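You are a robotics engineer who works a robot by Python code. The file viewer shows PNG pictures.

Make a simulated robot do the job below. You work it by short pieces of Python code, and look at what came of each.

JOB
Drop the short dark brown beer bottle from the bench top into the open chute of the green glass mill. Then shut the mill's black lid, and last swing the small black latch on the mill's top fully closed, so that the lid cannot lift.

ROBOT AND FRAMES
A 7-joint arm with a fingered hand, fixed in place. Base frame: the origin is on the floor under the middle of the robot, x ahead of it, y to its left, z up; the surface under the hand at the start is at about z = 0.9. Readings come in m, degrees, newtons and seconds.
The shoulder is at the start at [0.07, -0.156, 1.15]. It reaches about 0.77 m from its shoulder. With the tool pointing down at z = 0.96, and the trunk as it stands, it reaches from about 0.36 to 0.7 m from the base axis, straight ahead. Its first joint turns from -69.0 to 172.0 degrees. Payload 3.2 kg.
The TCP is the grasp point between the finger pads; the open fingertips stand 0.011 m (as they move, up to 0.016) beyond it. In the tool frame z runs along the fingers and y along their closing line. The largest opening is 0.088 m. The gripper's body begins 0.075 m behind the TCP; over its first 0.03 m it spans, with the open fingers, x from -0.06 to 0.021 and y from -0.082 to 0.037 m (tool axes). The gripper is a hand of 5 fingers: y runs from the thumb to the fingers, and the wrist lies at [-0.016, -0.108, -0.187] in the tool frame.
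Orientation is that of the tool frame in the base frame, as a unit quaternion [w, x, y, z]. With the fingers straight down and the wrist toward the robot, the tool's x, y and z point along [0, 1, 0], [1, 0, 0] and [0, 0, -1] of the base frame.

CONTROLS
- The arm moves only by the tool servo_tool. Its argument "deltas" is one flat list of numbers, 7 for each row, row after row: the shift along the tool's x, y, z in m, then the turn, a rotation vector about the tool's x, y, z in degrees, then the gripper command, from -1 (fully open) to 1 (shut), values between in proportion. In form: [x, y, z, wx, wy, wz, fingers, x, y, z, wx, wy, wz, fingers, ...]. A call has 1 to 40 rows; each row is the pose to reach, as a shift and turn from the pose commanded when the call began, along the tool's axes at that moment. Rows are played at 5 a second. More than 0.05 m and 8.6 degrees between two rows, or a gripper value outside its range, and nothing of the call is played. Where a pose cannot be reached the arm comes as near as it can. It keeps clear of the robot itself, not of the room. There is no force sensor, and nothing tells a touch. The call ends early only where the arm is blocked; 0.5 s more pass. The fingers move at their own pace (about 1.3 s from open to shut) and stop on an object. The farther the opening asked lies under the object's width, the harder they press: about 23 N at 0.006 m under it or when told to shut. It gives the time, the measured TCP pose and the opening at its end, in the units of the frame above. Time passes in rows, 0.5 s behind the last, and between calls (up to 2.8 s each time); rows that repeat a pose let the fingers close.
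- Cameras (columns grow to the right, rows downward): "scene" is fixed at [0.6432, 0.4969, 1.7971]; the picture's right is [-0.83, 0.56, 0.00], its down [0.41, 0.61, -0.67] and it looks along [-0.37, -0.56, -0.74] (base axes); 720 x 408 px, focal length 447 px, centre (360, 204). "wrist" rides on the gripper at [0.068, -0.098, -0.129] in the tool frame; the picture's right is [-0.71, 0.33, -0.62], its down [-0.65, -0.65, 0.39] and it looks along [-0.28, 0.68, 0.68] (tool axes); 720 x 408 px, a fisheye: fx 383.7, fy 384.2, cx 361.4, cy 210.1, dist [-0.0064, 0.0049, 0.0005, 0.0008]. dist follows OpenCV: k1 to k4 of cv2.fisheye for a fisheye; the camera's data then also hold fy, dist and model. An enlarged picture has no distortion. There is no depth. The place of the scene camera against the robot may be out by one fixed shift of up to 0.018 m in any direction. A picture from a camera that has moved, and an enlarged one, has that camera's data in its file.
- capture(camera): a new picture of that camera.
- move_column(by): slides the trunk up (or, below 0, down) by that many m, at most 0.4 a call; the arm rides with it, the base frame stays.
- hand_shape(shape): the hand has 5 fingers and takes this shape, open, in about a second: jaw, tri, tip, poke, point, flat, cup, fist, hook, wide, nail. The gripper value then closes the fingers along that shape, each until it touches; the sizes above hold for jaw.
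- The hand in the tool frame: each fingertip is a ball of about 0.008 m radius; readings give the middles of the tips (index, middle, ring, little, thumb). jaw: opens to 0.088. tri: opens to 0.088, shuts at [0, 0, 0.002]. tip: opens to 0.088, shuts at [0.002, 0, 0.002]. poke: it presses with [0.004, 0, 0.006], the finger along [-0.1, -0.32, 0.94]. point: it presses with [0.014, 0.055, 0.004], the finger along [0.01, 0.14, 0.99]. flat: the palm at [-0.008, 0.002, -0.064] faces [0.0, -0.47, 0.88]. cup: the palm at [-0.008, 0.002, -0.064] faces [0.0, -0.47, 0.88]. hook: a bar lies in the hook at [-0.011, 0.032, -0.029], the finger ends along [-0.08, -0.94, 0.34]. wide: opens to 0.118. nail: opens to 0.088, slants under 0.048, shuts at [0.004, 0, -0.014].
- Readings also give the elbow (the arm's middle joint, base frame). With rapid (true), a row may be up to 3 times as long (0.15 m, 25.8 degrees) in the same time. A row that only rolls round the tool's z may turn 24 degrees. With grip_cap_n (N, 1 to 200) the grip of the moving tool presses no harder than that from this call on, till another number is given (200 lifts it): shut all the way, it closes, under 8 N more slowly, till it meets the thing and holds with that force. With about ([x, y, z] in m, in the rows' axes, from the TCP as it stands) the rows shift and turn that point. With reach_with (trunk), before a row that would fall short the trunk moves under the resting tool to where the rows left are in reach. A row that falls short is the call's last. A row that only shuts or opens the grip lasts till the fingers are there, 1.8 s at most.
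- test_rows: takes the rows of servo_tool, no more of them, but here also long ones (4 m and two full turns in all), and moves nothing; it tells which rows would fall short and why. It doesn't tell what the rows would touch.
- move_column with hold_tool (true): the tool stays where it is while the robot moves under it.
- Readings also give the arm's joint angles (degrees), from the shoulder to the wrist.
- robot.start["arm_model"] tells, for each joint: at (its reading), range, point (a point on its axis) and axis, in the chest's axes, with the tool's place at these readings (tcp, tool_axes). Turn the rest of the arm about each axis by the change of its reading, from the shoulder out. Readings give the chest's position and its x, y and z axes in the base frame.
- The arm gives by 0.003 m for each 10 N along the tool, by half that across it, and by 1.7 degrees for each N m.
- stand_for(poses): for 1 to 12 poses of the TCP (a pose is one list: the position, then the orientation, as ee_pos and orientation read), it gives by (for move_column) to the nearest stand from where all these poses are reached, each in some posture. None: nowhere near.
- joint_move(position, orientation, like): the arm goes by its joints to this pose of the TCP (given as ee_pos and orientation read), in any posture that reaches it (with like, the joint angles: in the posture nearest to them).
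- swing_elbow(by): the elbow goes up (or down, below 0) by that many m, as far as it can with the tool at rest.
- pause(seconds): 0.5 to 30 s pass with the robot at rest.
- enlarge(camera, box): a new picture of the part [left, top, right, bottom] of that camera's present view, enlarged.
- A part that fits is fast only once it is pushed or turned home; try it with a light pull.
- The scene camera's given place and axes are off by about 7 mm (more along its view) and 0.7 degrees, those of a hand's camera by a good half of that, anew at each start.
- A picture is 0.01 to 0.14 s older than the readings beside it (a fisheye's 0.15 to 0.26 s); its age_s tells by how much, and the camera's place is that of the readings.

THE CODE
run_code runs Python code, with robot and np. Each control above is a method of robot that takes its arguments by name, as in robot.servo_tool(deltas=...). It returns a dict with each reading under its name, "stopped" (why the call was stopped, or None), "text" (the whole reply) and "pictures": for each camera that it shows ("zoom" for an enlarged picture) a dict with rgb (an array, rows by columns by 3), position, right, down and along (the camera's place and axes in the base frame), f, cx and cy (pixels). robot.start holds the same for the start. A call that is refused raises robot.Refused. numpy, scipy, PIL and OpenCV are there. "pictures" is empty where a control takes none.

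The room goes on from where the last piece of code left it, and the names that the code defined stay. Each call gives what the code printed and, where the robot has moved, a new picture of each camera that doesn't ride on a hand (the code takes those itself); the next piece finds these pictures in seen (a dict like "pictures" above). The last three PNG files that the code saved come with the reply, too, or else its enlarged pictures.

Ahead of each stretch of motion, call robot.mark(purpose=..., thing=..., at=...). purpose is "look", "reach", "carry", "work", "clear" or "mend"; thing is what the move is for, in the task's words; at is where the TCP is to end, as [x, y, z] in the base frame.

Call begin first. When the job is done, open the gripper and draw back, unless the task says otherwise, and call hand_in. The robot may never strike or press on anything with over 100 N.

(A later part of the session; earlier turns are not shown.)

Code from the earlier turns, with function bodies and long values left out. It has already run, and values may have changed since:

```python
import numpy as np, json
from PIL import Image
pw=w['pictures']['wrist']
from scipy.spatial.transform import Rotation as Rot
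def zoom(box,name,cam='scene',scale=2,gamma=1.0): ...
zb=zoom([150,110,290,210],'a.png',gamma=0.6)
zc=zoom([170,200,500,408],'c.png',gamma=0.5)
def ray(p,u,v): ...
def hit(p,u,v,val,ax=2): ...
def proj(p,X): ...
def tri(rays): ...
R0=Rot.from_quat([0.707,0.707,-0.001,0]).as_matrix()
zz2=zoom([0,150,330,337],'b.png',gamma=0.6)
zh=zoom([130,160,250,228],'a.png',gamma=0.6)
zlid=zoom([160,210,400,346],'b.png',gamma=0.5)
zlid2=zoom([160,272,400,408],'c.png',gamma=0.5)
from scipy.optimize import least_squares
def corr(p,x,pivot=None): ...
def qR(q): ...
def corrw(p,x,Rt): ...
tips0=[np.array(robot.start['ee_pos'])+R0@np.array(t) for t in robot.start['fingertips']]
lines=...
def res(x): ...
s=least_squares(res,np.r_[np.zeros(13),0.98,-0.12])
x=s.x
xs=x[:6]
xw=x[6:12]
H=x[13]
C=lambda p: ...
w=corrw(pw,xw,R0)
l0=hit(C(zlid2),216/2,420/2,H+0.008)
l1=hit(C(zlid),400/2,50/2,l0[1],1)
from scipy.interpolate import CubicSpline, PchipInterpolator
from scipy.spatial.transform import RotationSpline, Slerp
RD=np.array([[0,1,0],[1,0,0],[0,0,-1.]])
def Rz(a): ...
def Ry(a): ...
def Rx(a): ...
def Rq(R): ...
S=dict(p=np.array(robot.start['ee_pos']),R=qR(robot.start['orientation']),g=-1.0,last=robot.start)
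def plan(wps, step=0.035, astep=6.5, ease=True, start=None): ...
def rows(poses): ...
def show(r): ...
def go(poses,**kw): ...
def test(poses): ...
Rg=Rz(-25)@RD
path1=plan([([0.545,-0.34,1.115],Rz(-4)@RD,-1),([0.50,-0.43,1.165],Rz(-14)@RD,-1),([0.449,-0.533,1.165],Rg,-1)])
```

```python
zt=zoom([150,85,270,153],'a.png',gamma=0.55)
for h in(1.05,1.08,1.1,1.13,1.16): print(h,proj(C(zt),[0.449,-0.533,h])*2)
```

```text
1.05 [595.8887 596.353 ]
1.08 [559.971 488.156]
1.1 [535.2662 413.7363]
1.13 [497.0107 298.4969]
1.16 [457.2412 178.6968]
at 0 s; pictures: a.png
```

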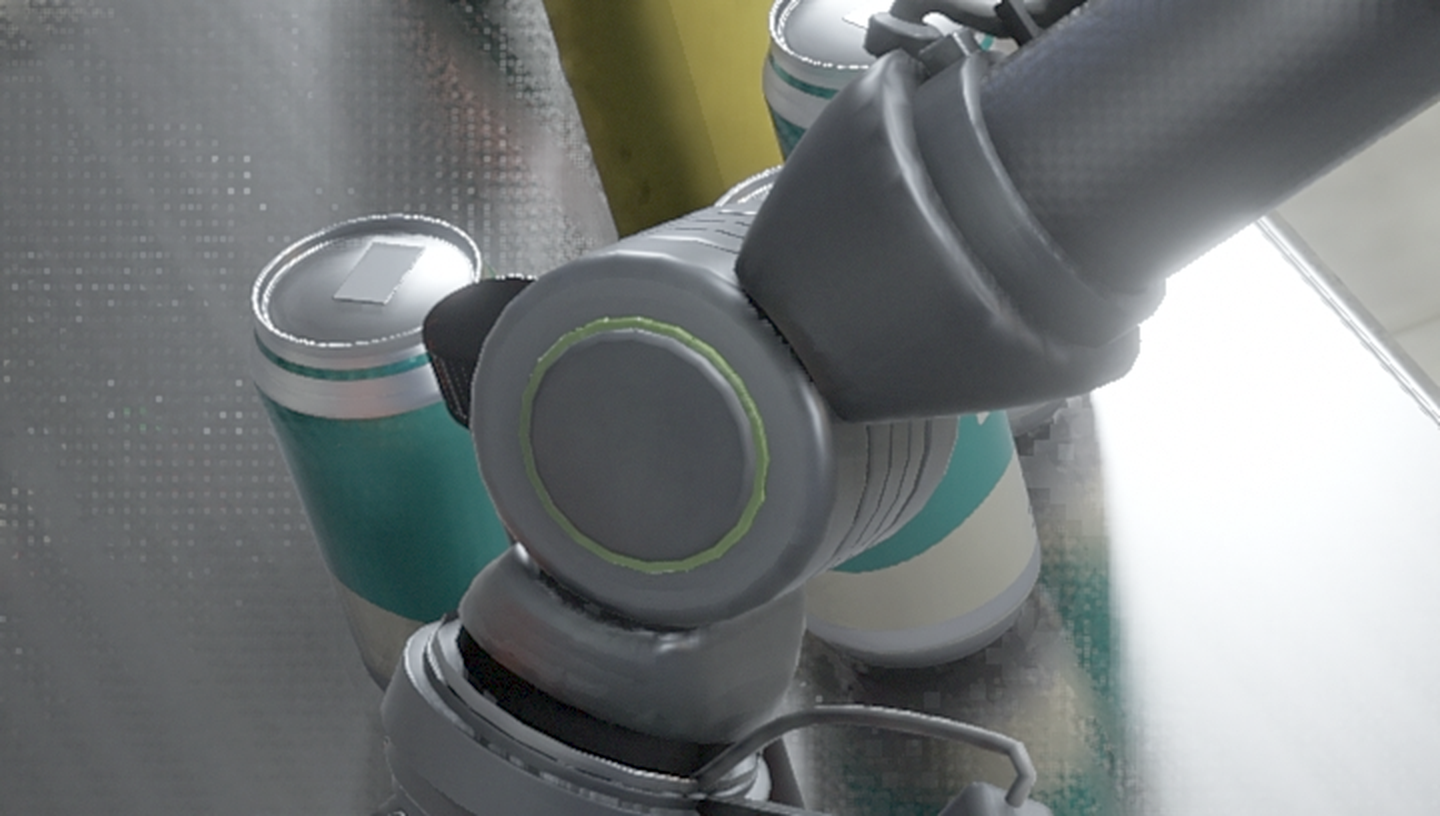

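```python
Rg=Rz(-20)@RD
path1=plan([([0.55,-0.33,1.12],Rz(-3)@RD,-1),([0.505,-0.42,1.18],Rz(-11)@RD,-1),([0.449,-0.533,1.175],Rg,-1)])
robot.mark(purpose='reach',thing='short dark brown beer bottle',at=[0.449,-0.533,1.175])
r1=go(path1)
pw1=robot.capture(camera='wrist')['pictures']['wrist']
def save(p,name,gamma=0.6):
    im=(255*(p['rgb']/255.)**gamma).astype(np.uint8); Image.fromarray(im).resize((1440,816),Image.LANCZOS).save(name)
save(pw1,'a.png')
z1a=zoom([130,70,250,138],'b.png',gamma=0.6)
z1b=zoom([140,100,290,185],'c.png',gamma=0.6)
def tips(r): return [np.array(r['ee_pos'])+qR(r['orientation'])@np.array(t) for t in r['fingertips']]
for t in tips(r1): print(t,proj(C(z1a),t)*2,proj(corrw(pw1,xw,qR(r1['orientation'])),t)*2)
```

```text
{'t': 3.6, 'ee_pos': [0.448, -0.5307, 1.1763], 'orientation': [0.0, 0.819, 0.574, 0.002], 'finger_gap': 0.0878, 'joint angles': [162.7, 21.9, -48.8, 66.5, 22.5, -55.6, -40.2], 'elbow': [0.1533, -0.2711, 1.3596], 'chest position': [0.0005, -0.0026, 1.1494], 'stopped': None}
err [-0.001   0.0023  0.0013] [ 0.1314 -0.1877  0.0497]
[ 0.4985 -0.5396  1.1771] [425.0925 351.353 ] [750.335  381.0208]
[ 0.4935 -0.5575  1.1731] [427.2365 318.5178] [788.8469 428.3703]
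[ 0.4864 -0.5746  1.1775] [427.4299 250.1017] [842.9735 466.4768]
[ 0.4759 -0.5895  1.1961] [426.0889 123.2452] [928.8428 494.7838]
[ 0.3985 -0.5123  1.1743] [949.2052 268.5462] [607.0015 747.4861]
at 4 s; pictures: scene, a.png, b.png, c.png
```

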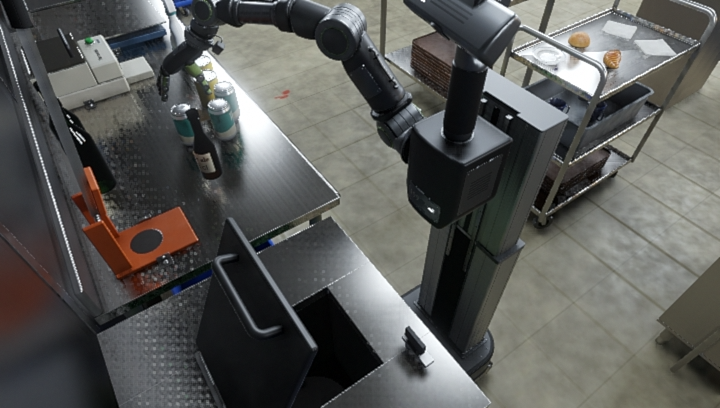

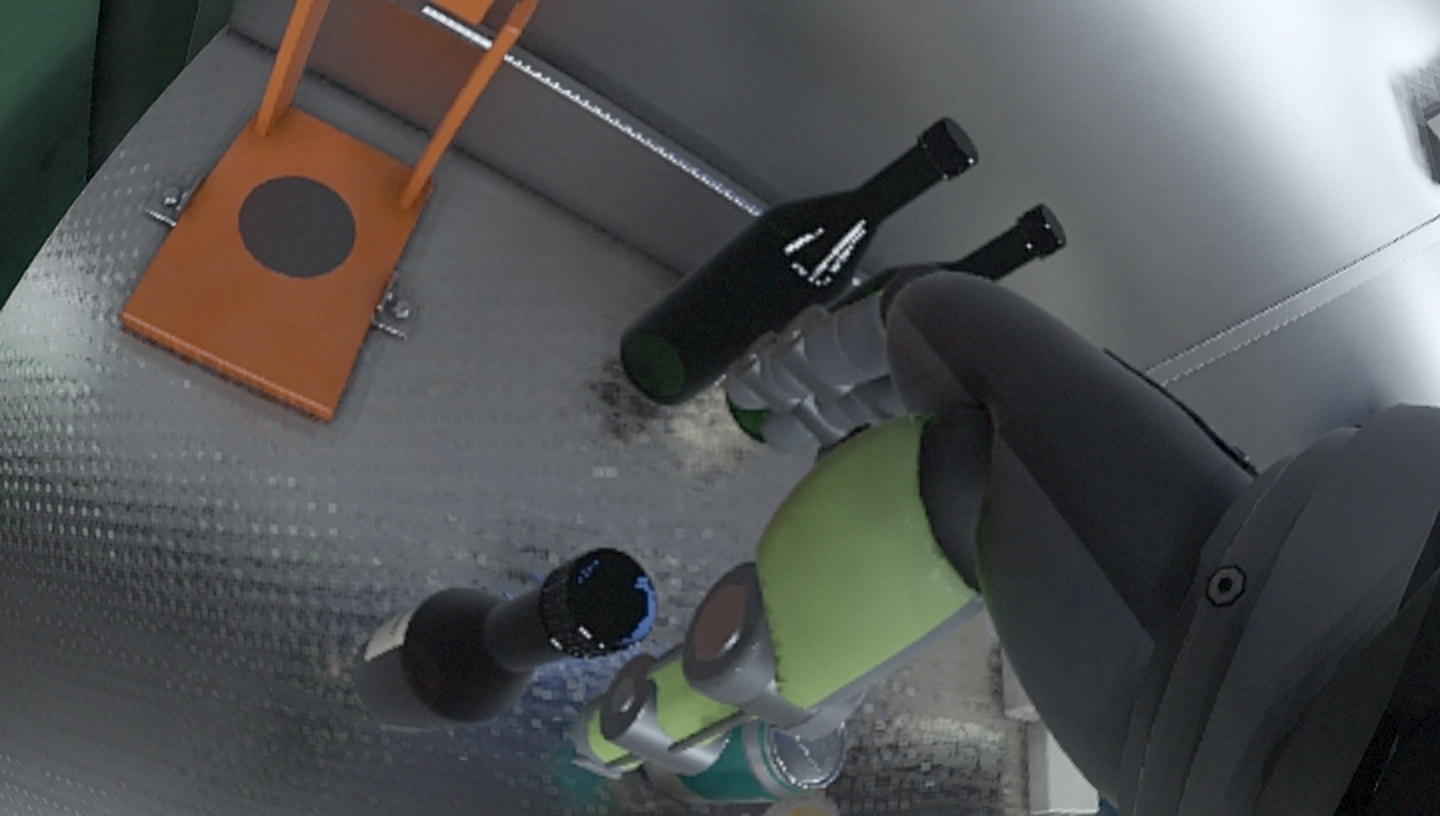

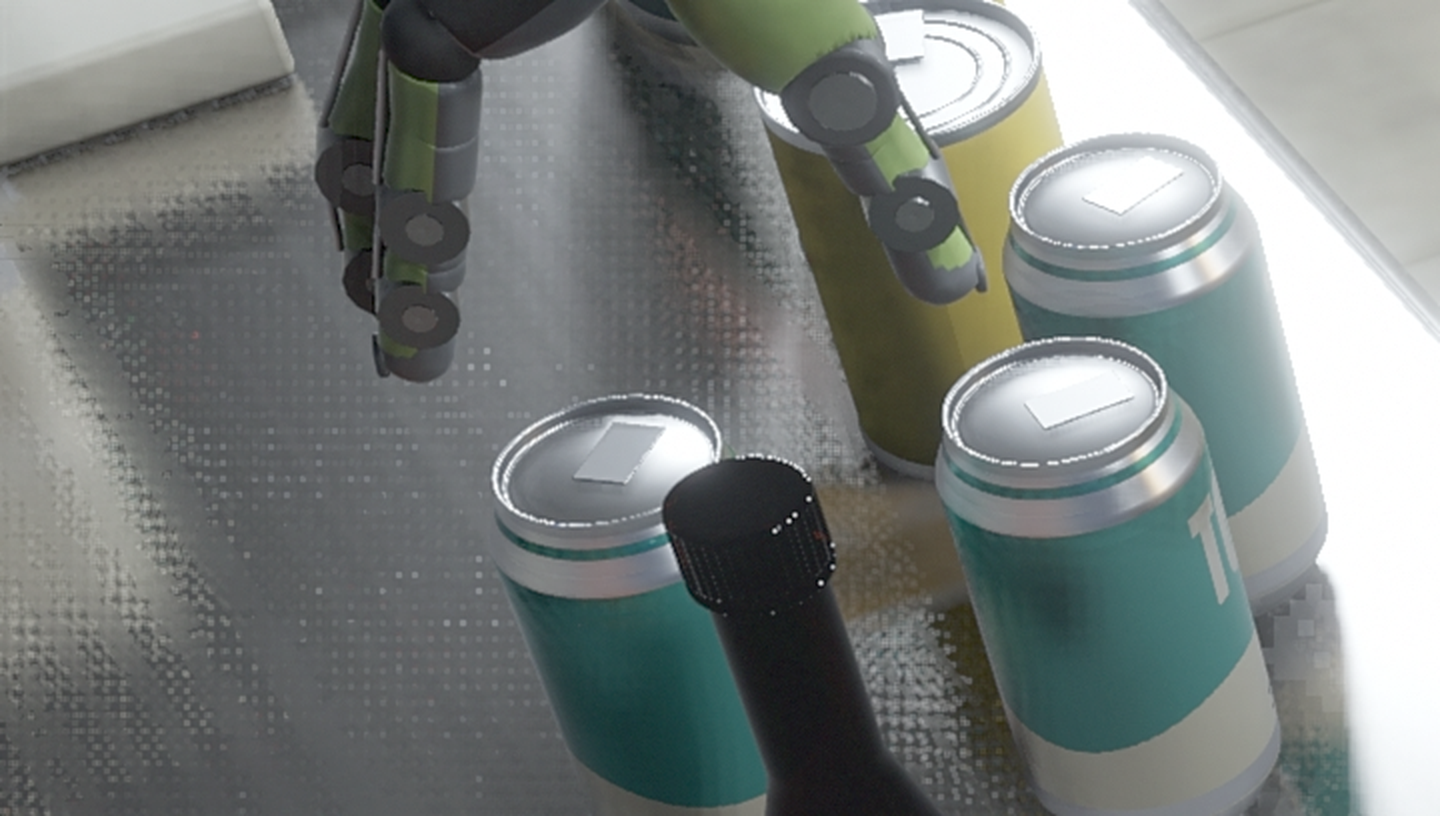

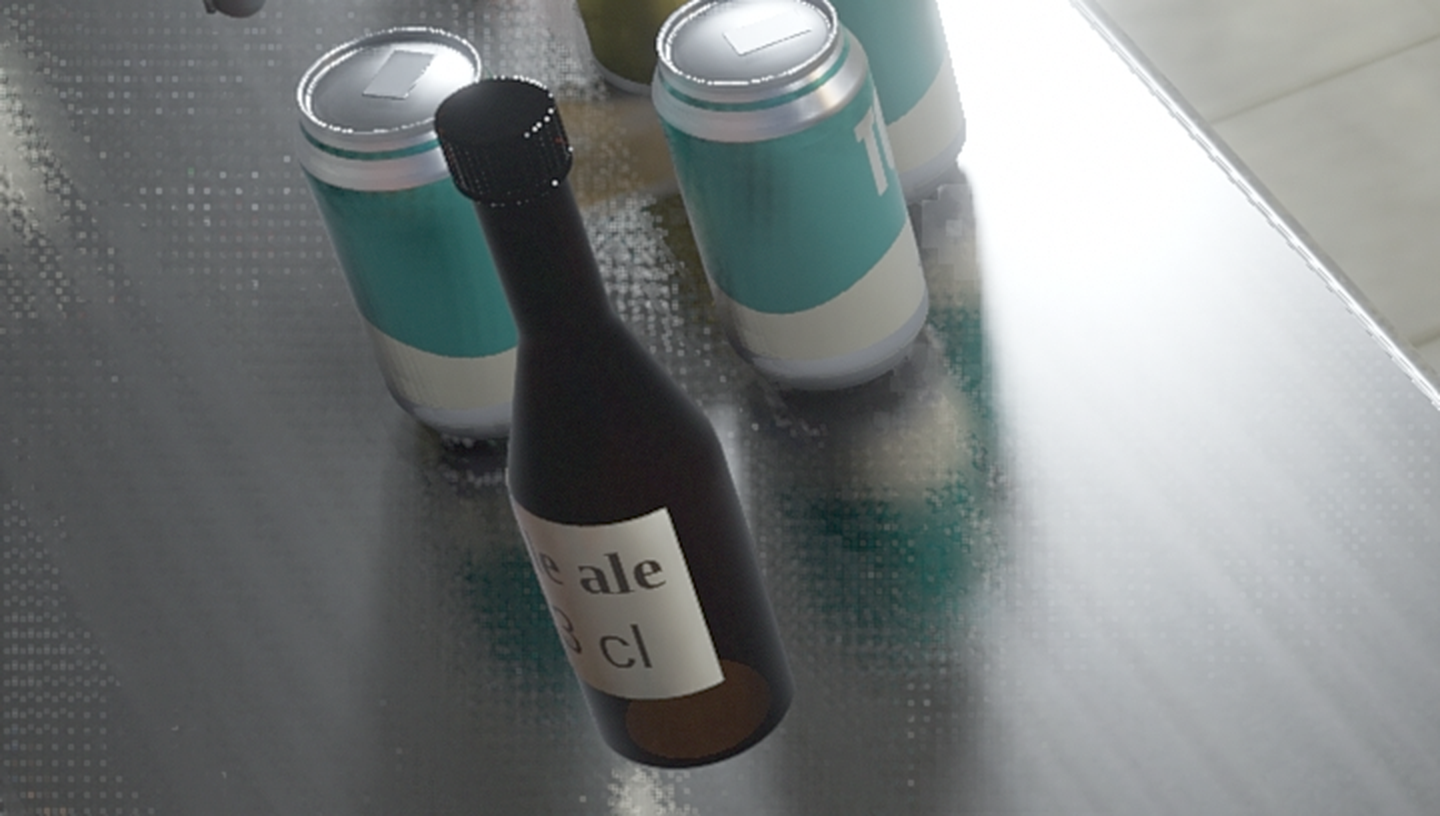

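```python
R1=qR(r1['orientation']);tips1=tips(r1)
def res2(x):
    r=list(res(x)); xs=x[:6]; xw=x[6:12]
    z=corr(z1a,xs); w1=corrw(pw1,xw,R1); w0=corrw(pw,xw,R0)
    r+=list((proj(z,tips1[0])*2-[418,346])/6)+list((proj(z,tips1[4])*2-[941,265])/6)
    r.append(tri([ray(w1,610/2,595/2),ray(z,740/2,502/2)])[1][0]/0.001)
    r+=[e/0.0012 for e in tri([ray(w1,297/2,226/2),ray(corr(zz2,xs),640/2,398/2)])[1][:1]]
    r+=[e/0.0015 for e in tri([ray(w1,125/2,318/2),ray(w0,522/2,622/2),ray(corr(zlid,xs),229/2,186/2)])[1]]
    r+=[e/0.0015 for e in tri([ray(w1,331/2,413/2),ray(w0,771/2,781/2),ray(corr(zh,xs),588/2,565/2)])[1]]
    return np.array(r)
s=least_squares(res2,x);x=s.x
print(x[:3],np.degrees(x[3:6]),x[6:9],np.degrees(x[9:12]),np.degrees(x[12]),x[13:]);print(s.fun)
xs=x[:6];xw=x[6:12];H=x[13]
w1=corrw(pw1,xw,R1)
cap,e=tri([ray(w1,610/2,595/2),ray(C(z1a),740/2,502/2)]);print('cap',cap,e)
print('base',hit(C(z1b),698/2,708/2,cap[1],1))
dist=(cap-C(z1a)['position'])@C(z1a)['along']
print('cap dia',156/2/z1a['f']*dist,'neck',125/2/z1a['f']*dist)
for n,(u,v) in dict(capbot=(520,165),neckbot=(565,325),sh=(615,460)).items(): print(n,hit(C(z1b),u/2,v/2,cap[1],1))
print(tri([ray(w1,297/2,226/2),ray(C(zz2),640/2,398/2)]))
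for n,(u,v) in dict(c1=(703,65),c2=(1331,795),e=(0,415),h1=(689,341),h2=(911,640),h3=(663,815),lid0=(175,555),latch=(1010,585)).items():
    print('  ',n,hit(C(zc),u/2,v/2,H))
l0=hit(C(zlid2),216/2,420/2,H+0.008);print(l0)
l1=hit(C(zlid),400/2,50/2,l0[1],1);print('far top corner',l1,np.linalg.norm(l1-l0),np.degrees(np.arctan2(l1[2]-l0[2],l0[0]-l1[0])))
print('far top corner under',hit(C(zlid),432/2,48/2,l0[1],1))
print('near top corner',hit(C(zlid2),910/2,468/2,l1[2]))
```

```text
[-0.0085 -0.0084  0.0095] [-0.0623  0.1597 -0.9637] [-0.0015 -0.0038 -0.0056] [ 0.203  -0.1035  0.0093] 0.02081597267566919 [ 0.9957 -0.1289]
[-0.7106 -0.6977  0.7946 -0.1039  0.2661 -1.6062 -0.5126 -1.2689 -1.8816
  0.5075 -0.2587  0.0232  0.0416 -0.2152 -0.0932  0.0269 -0.7714 -1.14
 -0.5307 -0.7725 -0.2023 -0.2478  1.7842  0.8192  0.3625 -0.2116  0.3177
 -0.5323  0.0479  0.3928 -0.1377 -0.3052  0.0011  0.0886  0.3313  0.2451
  0.3285  0.5465 -0.1455  0.0568  0.1246  0.7805  0.4268  0.4805  0.7029
  1.2138  0.6131]
cap [ 0.4485 -0.5368  1.1207] [np.float64(5.683407981539957e-05), np.float64(5.68340798155521e-05)]
base [ 0.4474 -0.5368  0.9012]
cap dia 0.03334728237241465 neck 0.026720578824050198
capbot [ 0.4468 -0.5368  1.1032]
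neckbot [ 0.4489 -0.5368  1.0494]
sh [ 0.4476 -0.5368  0.9997]
(array([ 0.6815, -0.3863,  0.9113]), [np.float64(0.00014954311936576977), np.float64(0.00014954311936580863)])
   c1 [ 0.2916 -0.1281  0.9957]
   c2 [0.2905 0.3959 0.9957]
   e [ 0.7195 -0.1318  0.9957]
   h1 [0.402  0.0335 0.9957]
   h2 [0.4023 0.2326 0.9957]
   h3 [0.54   0.2337 0.9957]
   lid0 [ 0.673  -0.0062  0.9957]
   latch [0.3466 0.2381 0.9957]
[ 0.6731 -0.0005  1.0037]
far top corner [ 0.5466 -0.0005  1.2801] 0.30399526618338507 65.40841018410745
far top corner under [ 0.5387 -0.0005  1.2757]
near top corner [0.5468 0.2587 1.2801]
at 4 s; pictures: none, as the robot has not moved
```

```python
G=np.array([0.449,-0.538,1.086])
path=plan([(G,Rg,-0.45)],step=0.025)+[(G,Rg,1.0)]
robot.mark(purpose='reach',thing='short dark brown beer bottle',at=list(G))
r2=go(path)
print(r2['fingertips'])
pw2=robot.capture(camera='wrist')['pictures']['wrist'];save(pw2,'a.png')
z2=zoom([130,90,290,181],'b.png',gamma=0.6)
```

```text
{'t': 7.9, 'ee_pos': [0.4481, -0.5369, 1.0869], 'orientation': [0.001, 0.819, 0.574, 0.002], 'finger_gap': 0.0236, 'joint angles': [161.5, 25.8, -47.3, 78.0, 25.6, -41.6, -48.0], 'elbow': [0.1544, -0.2823, 1.3478], 'chest position': [0.0004, -0.0026, 1.1491], 'stopped': None}
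err [-0.0009  0.0011  0.0009] [ 0.0376 -0.2534  0.0497]
[[0.0083, 0.0242, 0.0029], [-0.0132, 0.0193, 0.0053], [-0.0272, 0.0208, 0.0001], [-0.0441, 0.0228, -0.0122], [0.0023, -0.0135, 0.0003]]
at 8 s; pictures: scene, a.png, b.png
```

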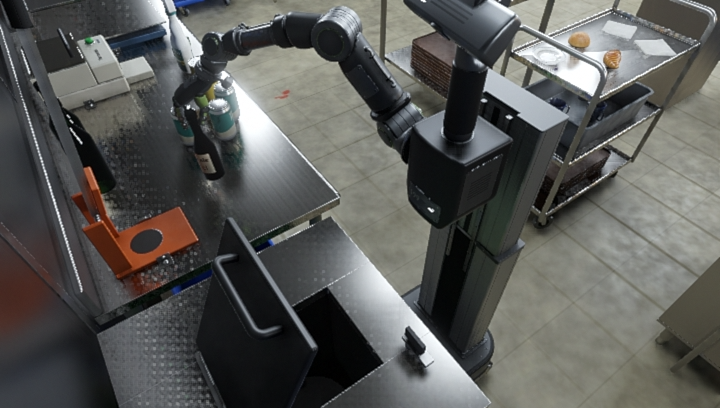

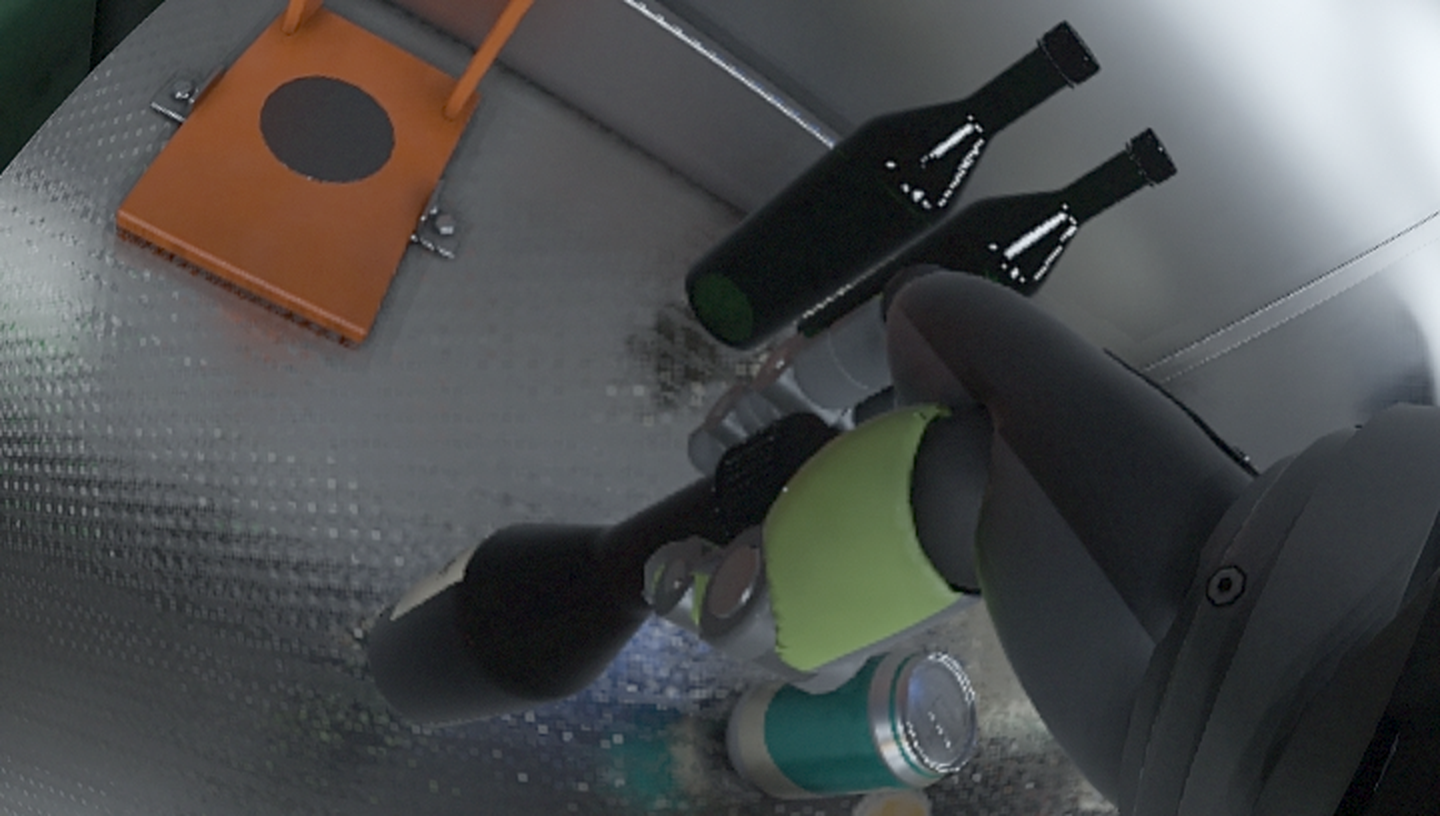

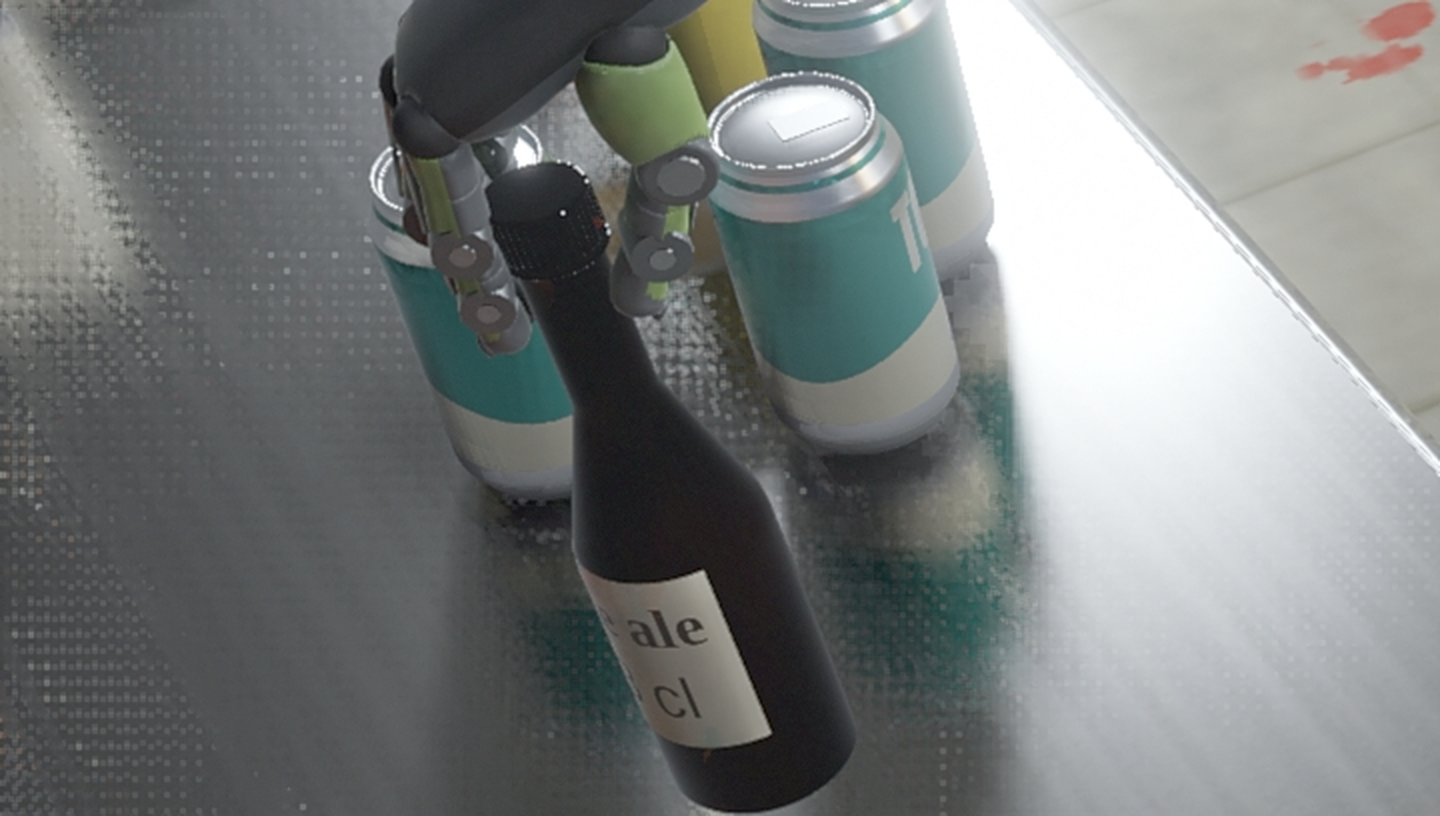

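```python
R2=qR(r2['orientation']);w2=corrw(pw2,xw,R2)
b,e=tri([ray(w2,432/2,660/2),ray(C(z2),762/2,748/2)]);print('base',b,e)
sh,e=tri([ray(w2,550/2,610/2),ray(C(z2),672/2,520/2)]);print('shoulder',sh,e)
print('cap',hit(C(z2),540/2,195/2,1.121), hit(C(z2),540/2,195/2,-0.538,1))
print('base on table',hit(C(z2),762/2,748/2,0.903))
print(proj(w2,[0.4485,-0.5368,0.901])*2, proj(C(z2),[0.4485,-0.5368,0.901])*2,proj(C(z2),[0.4485,-0.5368,1.121])*2)
path=plan([([0.449,-0.53,1.15],Rg,1),([0.44,-0.40,1.225],Rz(-14)@RD,1),([0.43,-0.2,1.24],Rz(-6)@RD,1),([0.425,-0.08,1.24],Rz(0)@RD,1),([0.44,0.13,1.235],RD,1)],step=0.04)
print(len(path));test(path)
print(robot.test_rows(deltas=rows(path)))
```

```text
base [ 0.4418 -0.531   0.9038] [np.float64(0.00112677286620232), np.float64(0.0011267728662024544)]
shoulder [ 0.4468 -0.5387  0.9983] [np.float64(0.0012283125092636595), np.float64(0.0012283125092637643)]
cap [ 0.4521 -0.5391  1.121 ] [ 0.4523 -0.538   1.1217]
base on table [ 0.4425 -0.5327  0.903 ]
[446.9809 648.1606] [741.2274 752.4536] [555.2165 194.5367]
21
would fall short: row 9, 10, 11, 12, 13, 14, 15, 16, 17, 18, 19, 20, 21 (row 9: joint 2, 6 at its end (1 is at the shoulder); short by 0.004 m and 0.0 degrees; another posture of the arm reaches the last pose; with reach_with the robot looks for a place from which the rows are in reach)
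fingertips at the last pose, as now bent (base frame): [[0.462, 0.139, 1.234], [0.457, 0.117, 1.232], [0.458, 0.103, 1.237], [0.46, 0.087, 1.249], [0.425, 0.133, 1.236]]
{'stopped': None, 'text': 'would fall short: row 9, 10, 11, 12, 13, 14, 15, 16, 17, 18, 19, 20, 21 (row 9: joint 2, 6 at its end (1 is at the shoulder); short by 0.004 m and 0.0 degrees; another posture of the arm reaches the last pose; with reach_with the robot looks for a place from which the rows are in reach)\nfingertips at the last pose, as now bent (base frame): [[0.462, 0.139, 1.234], [0.457, 0.117, 1.232], [0.458, 0.103, 1.237], [0.46, 0.087, 1.249], [0.425, 0.133, 1.236]]', 'would fall short': 'row 9, 10, 11, 12, 13, 14, 15, 16, 17, 18, 19, 20, 21 (row 9: joint 2, 6 at its end (1 is at the shoulder); short by 0.004 m and 0.0 degrees; another posture of the arm reaches the last pose; with reach_with the robot looks for a place from which the rows are in reach)', 'fingertips at the last pose, as now bent (base frame)': [[0.462, 0.139, 1.234], [0.457, 0.117, 1.232], [0.458, 0.103, 1.237], [0.46, 0.087, 1.249], [0.425, 0.133, 1.236]], 'pictures': {}}
at 8 s; pictures: scene
```

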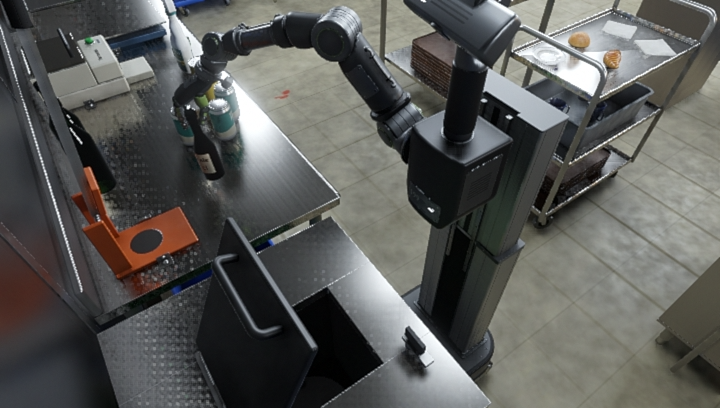

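```python
AM=robot.start['arm_model']
at=np.array(AM['at']);rng=np.array(AM['range']);PT=np.array(AM['point']);AX=np.array(AM['axis']);AX/=np.linalg.norm(AX,axis=1)[:,None]
TA=np.array(AM['tool_axes']).T
def fk(q,chest=np.array([0.0005,-0.002,1.1495])):
    R=np.eye(3);t=np.zeros(3);pts=[]
    for i in range(7):
        pts.append(R@PT[i]+t+chest)
        Ri=Rot.from_rotvec(AX[i]*np.radians(q[i]-at[i])).as_matrix()
        t=t+R@(PT[i]-Ri@PT[i]);R=R@Ri
    return R@np.array(AM['tcp'])+t+chest,R@TA,np.array(pts)
print(fk(r2['joint angles']))
def ik(p_,R_,q0,dz=0,w=0.002):
    ch=np.array([0.0005,-0.002,1.1495+dz])
    def f(q):
        a,b,_=fk(q,ch); return np.r_[(a-p_)*1000,np.degrees(Rot.from_matrix(b@R_.T).as_rotvec())*3,(q-q0)*w]
    s=least_squares(f,np.clip(q0,rng[:,0]+.1,rng[:,1]-.1),bounds=(rng[:,0],rng[:,1]))
    return s.x,np.linalg.norm(s.fun[:6])
for yaw in (0,15,30,45,60,90):
  for lean in (0,10,20):
    Rf=Rz(yaw)@Ry(-lean)@RD
    pth=plan([([0.449,-0.53,1.15],Rg,1),([0.44,-0.40,1.215],Rz(-20+(yaw+20)*0.25)@Ry(-lean*0.5)@RD,1),([0.44,-0.2,1.225],Rz(-20+(yaw+20)*0.6)@Ry(-lean)@RD,1),([0.445,0.12,1.225],Rf,1)],step=0.04)
    t=robot.test_rows(deltas=rows(pth))
    print(yaw,lean,len(pth),t['text'].split('\n')[0][:260])
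```

```text
(array([ 0.446 , -0.5355,  1.0886]), array([[ 0.3409,  0.9401,  0.003 ],
       [ 0.9401, -0.3409,  0.0001],
       [ 0.0011,  0.0028, -1.    ]]), array([[ 0.0696, -0.0905,  1.1499],
       [ 0.0696, -0.1561,  1.15  ],
       [ 0.0909, -0.1885,  1.2137],
       [ 0.1556, -0.2826,  1.3479],
       [ 0.2174, -0.3621,  1.3426],
       [ 0.3386, -0.514 ,  1.2751],
       [ 0.3699, -0.5253,  1.2312]]))
0 0 21 would fall short: row 10, 11, 12, 13, 14, 15, 16, 17, 18, 19, 20, 21 (row 10: joint 2, 6 at its end (1 is at the shoulder); short by 0.04 m and 1.0 degrees; another posture of the arm reaches the last pose; with reach_with the robot looks for a place from whic
0 10 21 would fall short: row 9, 10, 11, 12, 13, 14, 15, 16, 17, 18, 19, 20, 21 (row 9: joint 2, 6 at its end (1 is at the shoulder); short by 0.003 m and 0.0 degrees; another posture of the arm reaches the last pose; with reach_with the robot looks for a place from w
0 20 21 would fall short: row 10, 11, 12, 13, 14, 15, 16, 17, 18, 19, 20, 21 (row 10: joint 2, 6 at its end (1 is at the shoulder); short by 0.039 m and 2.0 degrees; another posture of the arm reaches the last pose; with reach_with the robot looks for a place from whi
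15 0 21 would fall short: row 9, 10, 11, 12, 13, 14, 15, 16, 17, 18, 19, 20, 21 (row 9: the arm would meet the robot's body; short by 0.008 m and 1.0 degrees; another posture of the arm reaches the last pose; with reach_with the robot looks for a place from which the 
15 10 21 would fall short: row 9, 10, 11, 12, 13, 14, 15, 16, 17, 18, 19, 20, 21 (row 9: joint 2, 6 at its end (1 is at the shoulder); short by 0.007 m and 0.0 degrees; another posture of the arm reaches the last pose; with reach_with the robot looks for a place from w
15 20 21 would fall short: row 9, 10, 11, 12, 13, 14, 15, 16, 17, 18, 19, 20, 21 (row 9: joint 2, 6 at its end (1 is at the shoulder); short by 0.009 m and 1.0 degrees; another posture of the arm reaches the last pose; with reach_with the robot looks for a place from w
30 0 21 would fall short: row 10, 11, 12, 13, 14, 15, 16, 17, 18, 19, 20, 21 (row 10: the arm would meet the robot's body; short by 0.034 m and 3.0 degrees; another posture of the arm reaches the last pose; with reach_with the robot looks for a place from which the ro
30 10 21 would fall short: row 9, 10, 11, 12, 13, 14, 15, 16, 17, 18, 19, 20, 21 (row 9: the arm would meet the robot's body; short by 0.018 m and 2.0 degrees; another posture of the arm reaches the last pose; with reach_with the robot looks for a place from which the 
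30 20 21 would fall short: row 9, 10, 11, 12, 13, 14, 15, 16, 17, 18, 19, 20, 21 (row 9: the arm would meet the robot's body; short by 0.035 m and 3.0 degrees; another posture of the arm reaches the last pose; with reach_with the robot looks for a place from which the 
45 0 21 would fall short: row 10, 11, 12, 13, 14, 15, 16, 17, 18, 19, 20, 21 (row 10: the arm would meet the robot's body; short by 0.019 m and 2.0 degrees; another posture of the arm reaches the last pose; with reach_with the robot looks for a place from which the ro
45 10 21 would fall short: row 10, 11, 12, 13, 14, 15, 16, 17, 18, 19, 20, 21 (row 10: the arm would meet the robot's body; short by 0.037 m and 4.0 degrees; another posture of the arm reaches the last pose; with reach_with the robot looks for a place from which the ro
45 20 21 would fall short: row 9, 10, 11, 12, 13, 14, 15, 16, 17, 18, 19, 20, 21 (row 9: the arm would meet the robot's body; short by 0.016 m and 2.0 degrees; another posture of the arm reaches the last pose; with reach_with the robot looks for a place from which the 
60 0 21 would fall short: row 11, 12, 13, 14, 15, 16, 17, 18, 19, 20, 21 (row 11: the arm would meet the robot's body; short by 0.028 m and 4.0 degrees; another posture of the arm reaches the last pose; with reach_with the robot looks for a place from which the rows a
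60 10 21 would fall short: row 10, 11, 12, 13, 14, 15, 16, 17, 18, 19, 20, 21 (row 10: the arm would meet the robot's body; short by 0.016 m and 2.0 degrees; another posture of the arm reaches the last pose; with reach_with the robot looks for a place from which the ro
60 20 21 would fall short: row 10, 11, 12, 13, 14, 15, 16, 17, 18, 19, 20, 21 (row 10: the arm would meet the robot's body; short by 0.028 m and 4.0 degrees; another posture of the arm reaches the last pose; with reach_with the robot looks for a place from which the ro
90 0 22 would fall short: row 15, 16, 17, 18, 19, 20, 21, 22 (row 15: the arm would meet the robot's body; short by 0.036 m and 5.0 degrees; another posture of the arm reaches the last pose; with reach_with the robot looks for a place from which the rows are in reach)
90 10 22 would fall short: row 14, 15, 16, 17, 18, 19, 20, 21, 22 (row 14: the arm would meet the robot's body; short by 0.004 m and 1.0 degrees; another posture of the arm reaches the last pose; with reach_with the robot looks for a place from which the rows are in re
90 20 23 would fall short: row 15, 16, 17, 18, 19, 20, 21, 22, 23 (row 15: the arm would meet the robot's body; short by 0.004 m and 1.0 degrees; another posture of the arm reaches the last pose; with reach_with the robot looks for a place from which the rows are in re
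at 8 s; pictures: scene
```

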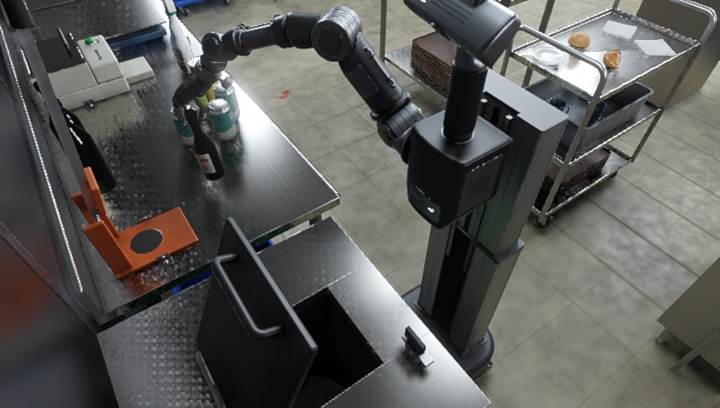

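```python
def family(p_,R_,dz=0,n=60,seed=0):
    rs=np.random.RandomState(seed);out=[]
    for i in range(n):
        q0=rng[:,0]+(rng[:,1]-rng[:,0])*rs.rand(7)
        q,e=ik(np.array(p_),R_,q0,dz)
        if e<1: out.append(q)
    return np.array(out)
def pf(p_,R_,dz=0,n=40):
    F=family(p_,R_,dz,n); print(p_,len(F))
    if len(F):
        F=F[np.argsort(F[:,2])]
        for q in F[::max(1,len(F)//9)]: print('   ',np.round(q),fk(q)[2][3]+[0,0,dz])
pf([0.44,-0.3,1.225],Rz(-10)@RD)
pf([0.44,-0.1,1.225],RD)
pf([0.445,0.12,1.225],RD)
pf([0.445,0.12,1.05],RD)
```

```text
[0.44, -0.3, 1.225] 18
    [   3.  111. -147.  101.  -79.  -87.   30.] [ 0.0869 -0.3834  1.2529]
    [  -3.  108. -138.  101.   98.   90. -150.] [ 0.0957 -0.3872  1.2421]
    [ -28.  103. -109.  101.  -89.  -97.   31.] [ 0.1165 -0.392   1.2187]
    [ 170.   74.   50.  101.   96.   93. -149.] [ 0.1027 -0.3894  1.234 ]
    [166.  75.  54. 101. -86. -94.  31.] [ 0.1059 -0.3902  1.2302]
    [ 153.   77.   70.  101.   91.   97. -149.] [ 0.116  -0.3919  1.2194]
    [ 142.   77.   82.  101.   89.   99. -149.] [ 0.1229 -0.3925  1.2122]
    [ 114.   76.  114.  101.   84.  104. -149.] [ 0.1412 -0.3917  1.1943]
    [  89.   71.  144.  101.   75.  112. -151.] [ 0.1681 -0.3851  1.171 ]
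[0.44, -0.1, 1.225] 15
    [   1.  144. -146.  108.  -52.  -66.   42.] [ 0.0879 -0.2894  1.3609]
    [ -15.  132. -125.  108.  112.   79. -130.] [ 0.1323 -0.3265  1.3221]
    [ -31.  127. -106.  108.  -77.  -88.   52.] [ 0.1644 -0.3391  1.2917]
    [ 170.   46.   49.  108.  116.   75. -132.] [ 0.1204 -0.3191  1.3328]
    [170.  46.  49. 108. -64. -75.  48.] [ 0.1204 -0.3191  1.3328]
    [158.  51.  64. 108. -72. -83.  51.] [ 0.1476 -0.3338  1.3078]
    [155.  52.  67. 108. -74. -85.  52.] [ 0.1535 -0.336   1.3022]
    [ 149.   53.   74.  108.  103.   88. -128.] [ 0.1645 -0.3391  1.2917]
    [ 145.   54.   78.  108.  101.   90. -127.] [ 0.1707 -0.3404  1.2856]
    [ 134.   54.   91.  108.   96.   95. -126.] [ 0.19   -0.3418  1.2665]
    [ 131.   54.   94.  108.   95.   97. -126.] [ 0.1945 -0.3417  1.262 ]
    [ 119.   53.  108.  108.   89.  102. -126.] [ 0.2143 -0.3384  1.2416]
    [ 108.   50.  121.  108.  -97. -109.   53.] [ 0.2355 -0.3301  1.219 ]
    [ 100.   46.  131.  108.   77.  115. -128.] [ 0.2519 -0.3196  1.201 ]
    [  99.   45.  132.  108. -103. -115.   52.] [ 0.2533 -0.3186  1.1994]
[0.445, 0.12, 1.225] 13
    [170.  -4.  47.  81. -34. -65.  54.] [ 0.131  -0.1181  1.3895]
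    [168.  -2.  50.  81. -38. -66.  56.] [ 0.1388 -0.125   1.3884]
    [ 166.   -0.   53.   81.  138.   68. -122.] [ 0.1467 -0.1314  1.3867]
    [144.  10.  79.  81. -72. -85.  70.] [ 0.2213 -0.1698  1.3484]
    [ 142.   10.   81.   81.  106.   86. -110.] [ 0.2253 -0.1706  1.3452]
    [142.  10.  82.  81. -75. -87.  70.] [ 0.228  -0.1712  1.343 ]
    [ 135.   10.   89.   81.   98.   92. -109.] [ 0.2458 -0.1731  1.3268]
    [ 135.   10.   89.   81.   98.   92. -109.] [ 0.246  -0.1731  1.3265]
    [126.  10. 100.  81. -92. -99.  71.] [ 0.2685 -0.1706  1.3011]
    [ 124.    9.  102.   81.   86.  101. -109.] [ 0.2725 -0.1693  1.2956]
    [ 123.    9.  104.   81.   84.  102. -109.] [ 0.2766 -0.1678  1.29  ]
    [ 109.    4.  120.   81.   66.  114. -112.] [ 0.3011 -0.147   1.2443]
    [ 108.    3.  121.   81. -116. -115.   67.] [ 0.3028 -0.1442  1.2397]
[0.445, 0.12, 1.05] 13
    [170. -16.  41. 105. -36. -35.  70.] [ 0.1311 -0.07    1.3767]
    [170. -16.  41. 105. -36. -35.  70.] [ 0.1311 -0.07    1.3767]
    [158.  -4.  49. 105. 119.  45. -95.] [ 0.1791 -0.1177  1.3716]
    [135.  11.  67. 105.  93.  67. -88.] [ 0.2533 -0.1765  1.3185]
    [135.  11.  67. 105.  92.  67. -88.] [ 0.2539 -0.1768  1.3178]
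    [128.  13.  73. 105. -93. -73.  92.] [ 0.2694 -0.186   1.2975]
    [127.  13.  74. 105. -94. -74.  92.] [ 0.2721 -0.1875  1.2934]
    [126.  14.  75. 105.  85.  75. -88.] [ 0.2747 -0.1887  1.2894]
    [107.  16.  91. 105.  70.  91. -92.] [ 0.3056 -0.1979  1.2215]
    [107.  16.  91. 105.  70.  91. -92.] [ 0.3057 -0.1979  1.2211]
    [ 100.   16.   97.  105. -115.  -95.   86.] [ 0.3119 -0.1964  1.1973]
    [  73.    7.  119.  105.   38.  114. -109.] [ 0.3125 -0.1612  1.0904]
    [  71.    6.  121.  105. -145. -115.   70.] [ 0.3105 -0.1566  1.0826]
at 8 s; pictures: none, as the robot has not moved
```

```python
def ik3(p_,R_,q0,j3,dz=0,lim=False):
    ch=np.array([0.0005,-0.002,1.1495+dz])
    def f(q):
        a,b,_=fk(q,ch); return np.r_[(a-p_)*1000,np.degrees(Rot.from_matrix(b@R_.T).as_rotvec())*3,(q[2]-j3)*2]
    s=least_squares(f,q0); return s.x,np.linalg.norm(s.fun)
def sweep(p_,R_,q0,dz=0,js=range(-60,111,15)):
    q=np.array(q0,float);print(p_,dz)
    for j in js:
        q,e=ik3(np.array(p_),R_,q,j,dz); print('   ',np.round(q),round(e,1),fk(q)[2][3]+[0,0,dz])
sweep(G,Rg,r2['joint angles'])
sweep(G,Rg,r2['joint angles'],0.06)
sweep([0.44,-0.45,1.15],Rg,r2['joint angles'],0.06)
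sweep([0.44,-0.25,1.21],Rg,r2['joint angles'],0.06)
print(robot.stand_for(poses=[[0.449,-0.538,1.09]+Rq(Rg),[0.44,-0.25,1.22]+Rq(Rg),[0.445,0.12,1.22]+Rq(RD)])['text'])
```

```text
[ 0.449 -0.538  1.086] 0
    [146.  16. -60.  77.  56. -51. -62.] 0.0 [ 0.2104 -0.2496  1.3344]
    [163.  28. -45.  77.  20. -41. -45.] 0.0 [ 0.1513 -0.2911  1.3441]
    [180.  47. -30.  77. -31. -43. -15.] 0.0 [ 0.0925 -0.3473  1.3096]
    [204.  77. -15.  75. -82. -66.   2.] 2.6 [ 0.0739 -0.3996  1.2069]
    [204.  90.  -0.  73. -98. -78.   1.] 6.8 [ 0.0952 -0.4046  1.1619]
    [ 204.  103.   15.   75. -115.  -88.   -1.] 2.6 [ 0.1148 -0.3998  1.1159]
    [ 180.   96.   30.   77. -105.  -81.    1.] 0.0 [ 0.0941 -0.4047  1.1376]
    [ 163.   94.   45.   77. -102.  -79.    2.] 0.0 [ 0.0892 -0.4054  1.1463]
    [ 146.   93.   60.   77. -101.  -78.    2.] 0.0 [ 0.0869 -0.4056  1.1508]
    [ 130.   93.   75.   77. -100.  -77.    2.] 0.0 [ 0.0854 -0.4057  1.154 ]
    [114.  93.  90.  77. -99. -76.   2.] 0.0 [ 0.0841 -0.4057  1.1568]
    [ 98.  93. 105.  77. -98. -76.   2.] 0.0 [ 0.0829 -0.4057  1.1596]
[ 0.449 -0.538  1.086] 0.06
    [138.  17. -60.  81.  70. -48. -73.] 0.0 [ 0.2343 -0.2505  1.3729]
    [158.  31. -45.  81.  30. -33. -54.] 0.0 [ 0.1657 -0.2993  1.3912]
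    [192.  63. -30.  81. -59. -42.  -2.] 0.0 [ 0.0724 -0.3832  1.3148]
    [194.  76. -17.  75. -76. -57.   1.] 13.5 [ 0.083  -0.3988  1.2692]
    [194.  90.  -0.  71. -94. -71.   0.] 18.2 [ 0.0969 -0.4046  1.217 ]
    [ 194.  104.   17.   75. -113.  -81.   -1.] 13.5 [ 0.1084 -0.3989  1.164 ]
    [ 192.  116.   30.   81. -125.  -86.   -4.] 0.0 [ 0.1136 -0.3858  1.1212]
    [ 158.  101.   45.   81. -106.  -73.    2.] 0.0 [ 0.0771 -0.4038  1.1762]
    [ 138.   99.   60.   81. -101.  -70.    3.] 0.0 [ 0.0714 -0.4055  1.1912]
    [120.  98.  75.  81. -98. -67.   4.] 0.0 [ 0.0683 -0.4061  1.2011]
    [103.  97.  90.  81. -96. -65.   4.] 0.0 [ 0.0662 -0.4062  1.2095]
    [ 85.  98. 105.  81. -93. -64.   4.] 0.0 [ 0.0645 -0.4061  1.218 ]
[0.44, -0.45, 1.15] 0.06
    [150.  -3. -60. 100.  65. -48. -66.] 0.0 [ 0.2062 -0.165   1.4193]
    [169.  11. -45. 100.  29. -34. -46.] 0.0 [ 0.1358 -0.2227  1.4418]
    [194.  42. -30. 100. -49. -40.   7.] 0.0 [ 0.0498 -0.3313  1.3874]
    [206.  67. -19.  95. -80. -65.  19.] 15.6 [ 0.0546 -0.388   1.3027]
    [ 206.   90.   -0.   90. -101.  -87.   18.] 24.0 [ 0.0949 -0.4046  1.2225]
    [ 206.  113.   19.   95. -125. -102.   11.] 15.6 [ 0.1325 -0.3881  1.141 ]
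    [ 194.  114.   30.  100. -124. -100.   11.] 0.0 [ 0.1154 -0.3882  1.1288]
    [ 169.  103.   45.  100. -111.  -89.   17.] 0.0 [ 0.0816 -0.4025  1.1685]
    [ 150.  100.   60.  100. -107.  -86.   18.] 0.0 [ 0.0712 -0.405   1.1848]
    [ 133.   99.   75.  100. -104.  -83.   19.] 0.0 [ 0.0649 -0.4058  1.196 ]
    [ 116.   99.   90.  100. -102.  -81.   19.] 0.0 [ 0.0601 -0.406   1.2057]
    [  99.   99.  105.  100. -100.  -79.   20.] 0.0 [ 0.0556 -0.4058  1.2155]
[0.44, -0.25, 1.21] 0.06
    [154. -50. -60. 119.  72. -65. -44.] 0.0 [0.1612 0.0197 1.3626]
    [167. -43. -45. 119.  61. -56. -40.] 0.0 [ 0.1317 -0.001   1.3962]
    [180. -29. -30. 119.  42. -44. -28.] 0.0 [ 0.0921 -0.0473  1.4341]
    [192.  -3. -15. 119.  -5. -36.   8.] 0.0 [ 0.0464 -0.15    1.459 ]
    [197.  35.   0. 119. -60. -54.  46.] 0.0 [ 0.0382 -0.2988  1.413 ]
    [192.  61.  15. 119. -81. -75.  55.] 0.0 [ 0.071  -0.3705  1.3389]
    [180.  72.  30. 119. -89. -85.  55.] 0.0 [ 0.0932 -0.388   1.3007]
    [167.  77.  45. 119. -93. -90.  55.] 0.0 [ 0.1058 -0.3932  1.281 ]
    [154.  79.  60. 119. -96. -93.  55.] 0.0 [ 0.1142 -0.3952  1.2684]
    [139.  80.  75. 119. -98. -95.  55.] 0.0 [ 0.1207 -0.396   1.2589]
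    [125.  80.  90. 119. -99. -97.  54.] 0.0 [ 0.1265 -0.3963  1.2506]
    [ 111.   80.  105.  119. -101.  -99.   54.] 0.0 [ 0.1324 -0.3961  1.2423]
by: 0.0
at 8 s; pictures: scene
```

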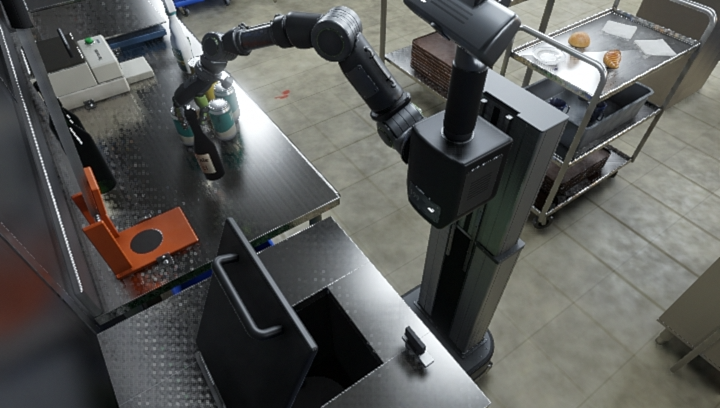

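```python
for yaw in (-40,-20,0):
  for xb in (0.52,0.56,0.60):
    for zb_ in (1.17,1.22):
        pth=plan([([0.455,-0.52,1.13],Rg,1),([xb-0.03,-0.40,(1.15+zb_)/2],Rz((yaw-20)/2)@RD,1),([xb,-0.26,zb_],Rz(yaw)@RD,1),([xb-0.02,-0.17,1.22],Rz(yaw)@RD,1),([0.45,-0.05,1.225],Rz(yaw/2)@RD,1),([0.445,0.12,1.225],RD,1)],step=0.04)
        t=robot.test_rows(deltas=rows(pth))
        s_=t['text'].split('\n')[0]
        print(yaw,xb,zb_,len(pth),s_[s_.find('('):][:110] if '(' in s_ else s_)
```

```text
-40 0.52 1.17 21 (row 10: the arm would meet the robot's body; short by 0.035 m and 1.0 degrees; another posture of the arm rea
-40 0.52 1.22 21 (row 10: joint 2, 3 at its end (1 is at the shoulder); short by 0.012 m and 1.0 degrees; another posture of th
-40 0.56 1.17 22 (row 13: the arm would meet the robot's body; short by 0.009 m and 0.0 degrees; another posture of the arm rea
-40 0.56 1.22 21 (row 13: the arm would meet the robot's body; short by 0.033 m and 4.0 degrees; another posture of the arm rea
-40 0.6 1.17 23 (row 15: the arm would meet the robot's body; short by 0.023 m and 2.0 degrees; another posture of the arm rea
-40 0.6 1.22 23 (row 15: the arm would meet the robot's body; short by 0.024 m and 2.0 degrees; another posture of the arm rea
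-20 0.52 1.17 21 (row 10: the arm would meet the robot's body; short by 0.021 m and 0.0 degrees; another posture of the arm rea
-20 0.52 1.22 21 (row 11: the arm would meet the robot's body; short by 0.037 m and 0.0 degrees; another posture of the arm rea
-20 0.56 1.17 22 (row 13: the arm would meet the robot's body; short by 0.021 m and 1.0 degrees; another posture of the arm rea
-20 0.56 1.22 21 (row 12: the arm would meet the robot's body; short by 0.009 m and 0.0 degrees; another posture of the arm rea
-20 0.6 1.17 23 (row 15: the arm would meet the robot's body; short by 0.03 m and 1.0 degrees; another posture of the arm reac
-20 0.6 1.22 23 (row 15: joint 1 at its end (1 is at the shoulder); short by 0.033 m and 2.0 degrees; another posture of the a
0 0.52 1.17 21 (row 11: the arm would meet the robot's body; short by 0.01 m and 0.0 degrees; another posture of the arm reac
0 0.52 1.22 21 (row 12: the arm would meet the robot's body; short by 0.04 m and 0.0 degrees; another posture of the arm reac
0 0.56 1.17 22 (row 13: the arm would meet the robot's body; short by 0.004 m and 0.0 degrees; another posture of the arm rea
0 0.56 1.22 21 (row 13: the arm would meet the robot's body; short by 0.03 m and 0.0 degrees; another posture of the arm reac
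0 0.6 1.17 23 (row 15: the arm would meet the robot's body; short by 0.023 m and 0.0 degrees; another posture of the arm rea
0 0.6 1.22 23 (row 15: the arm would meet the robot's body; short by 0.026 m and 0.0 degrees; another posture of the arm rea
at 8 s; pictures: scene
```

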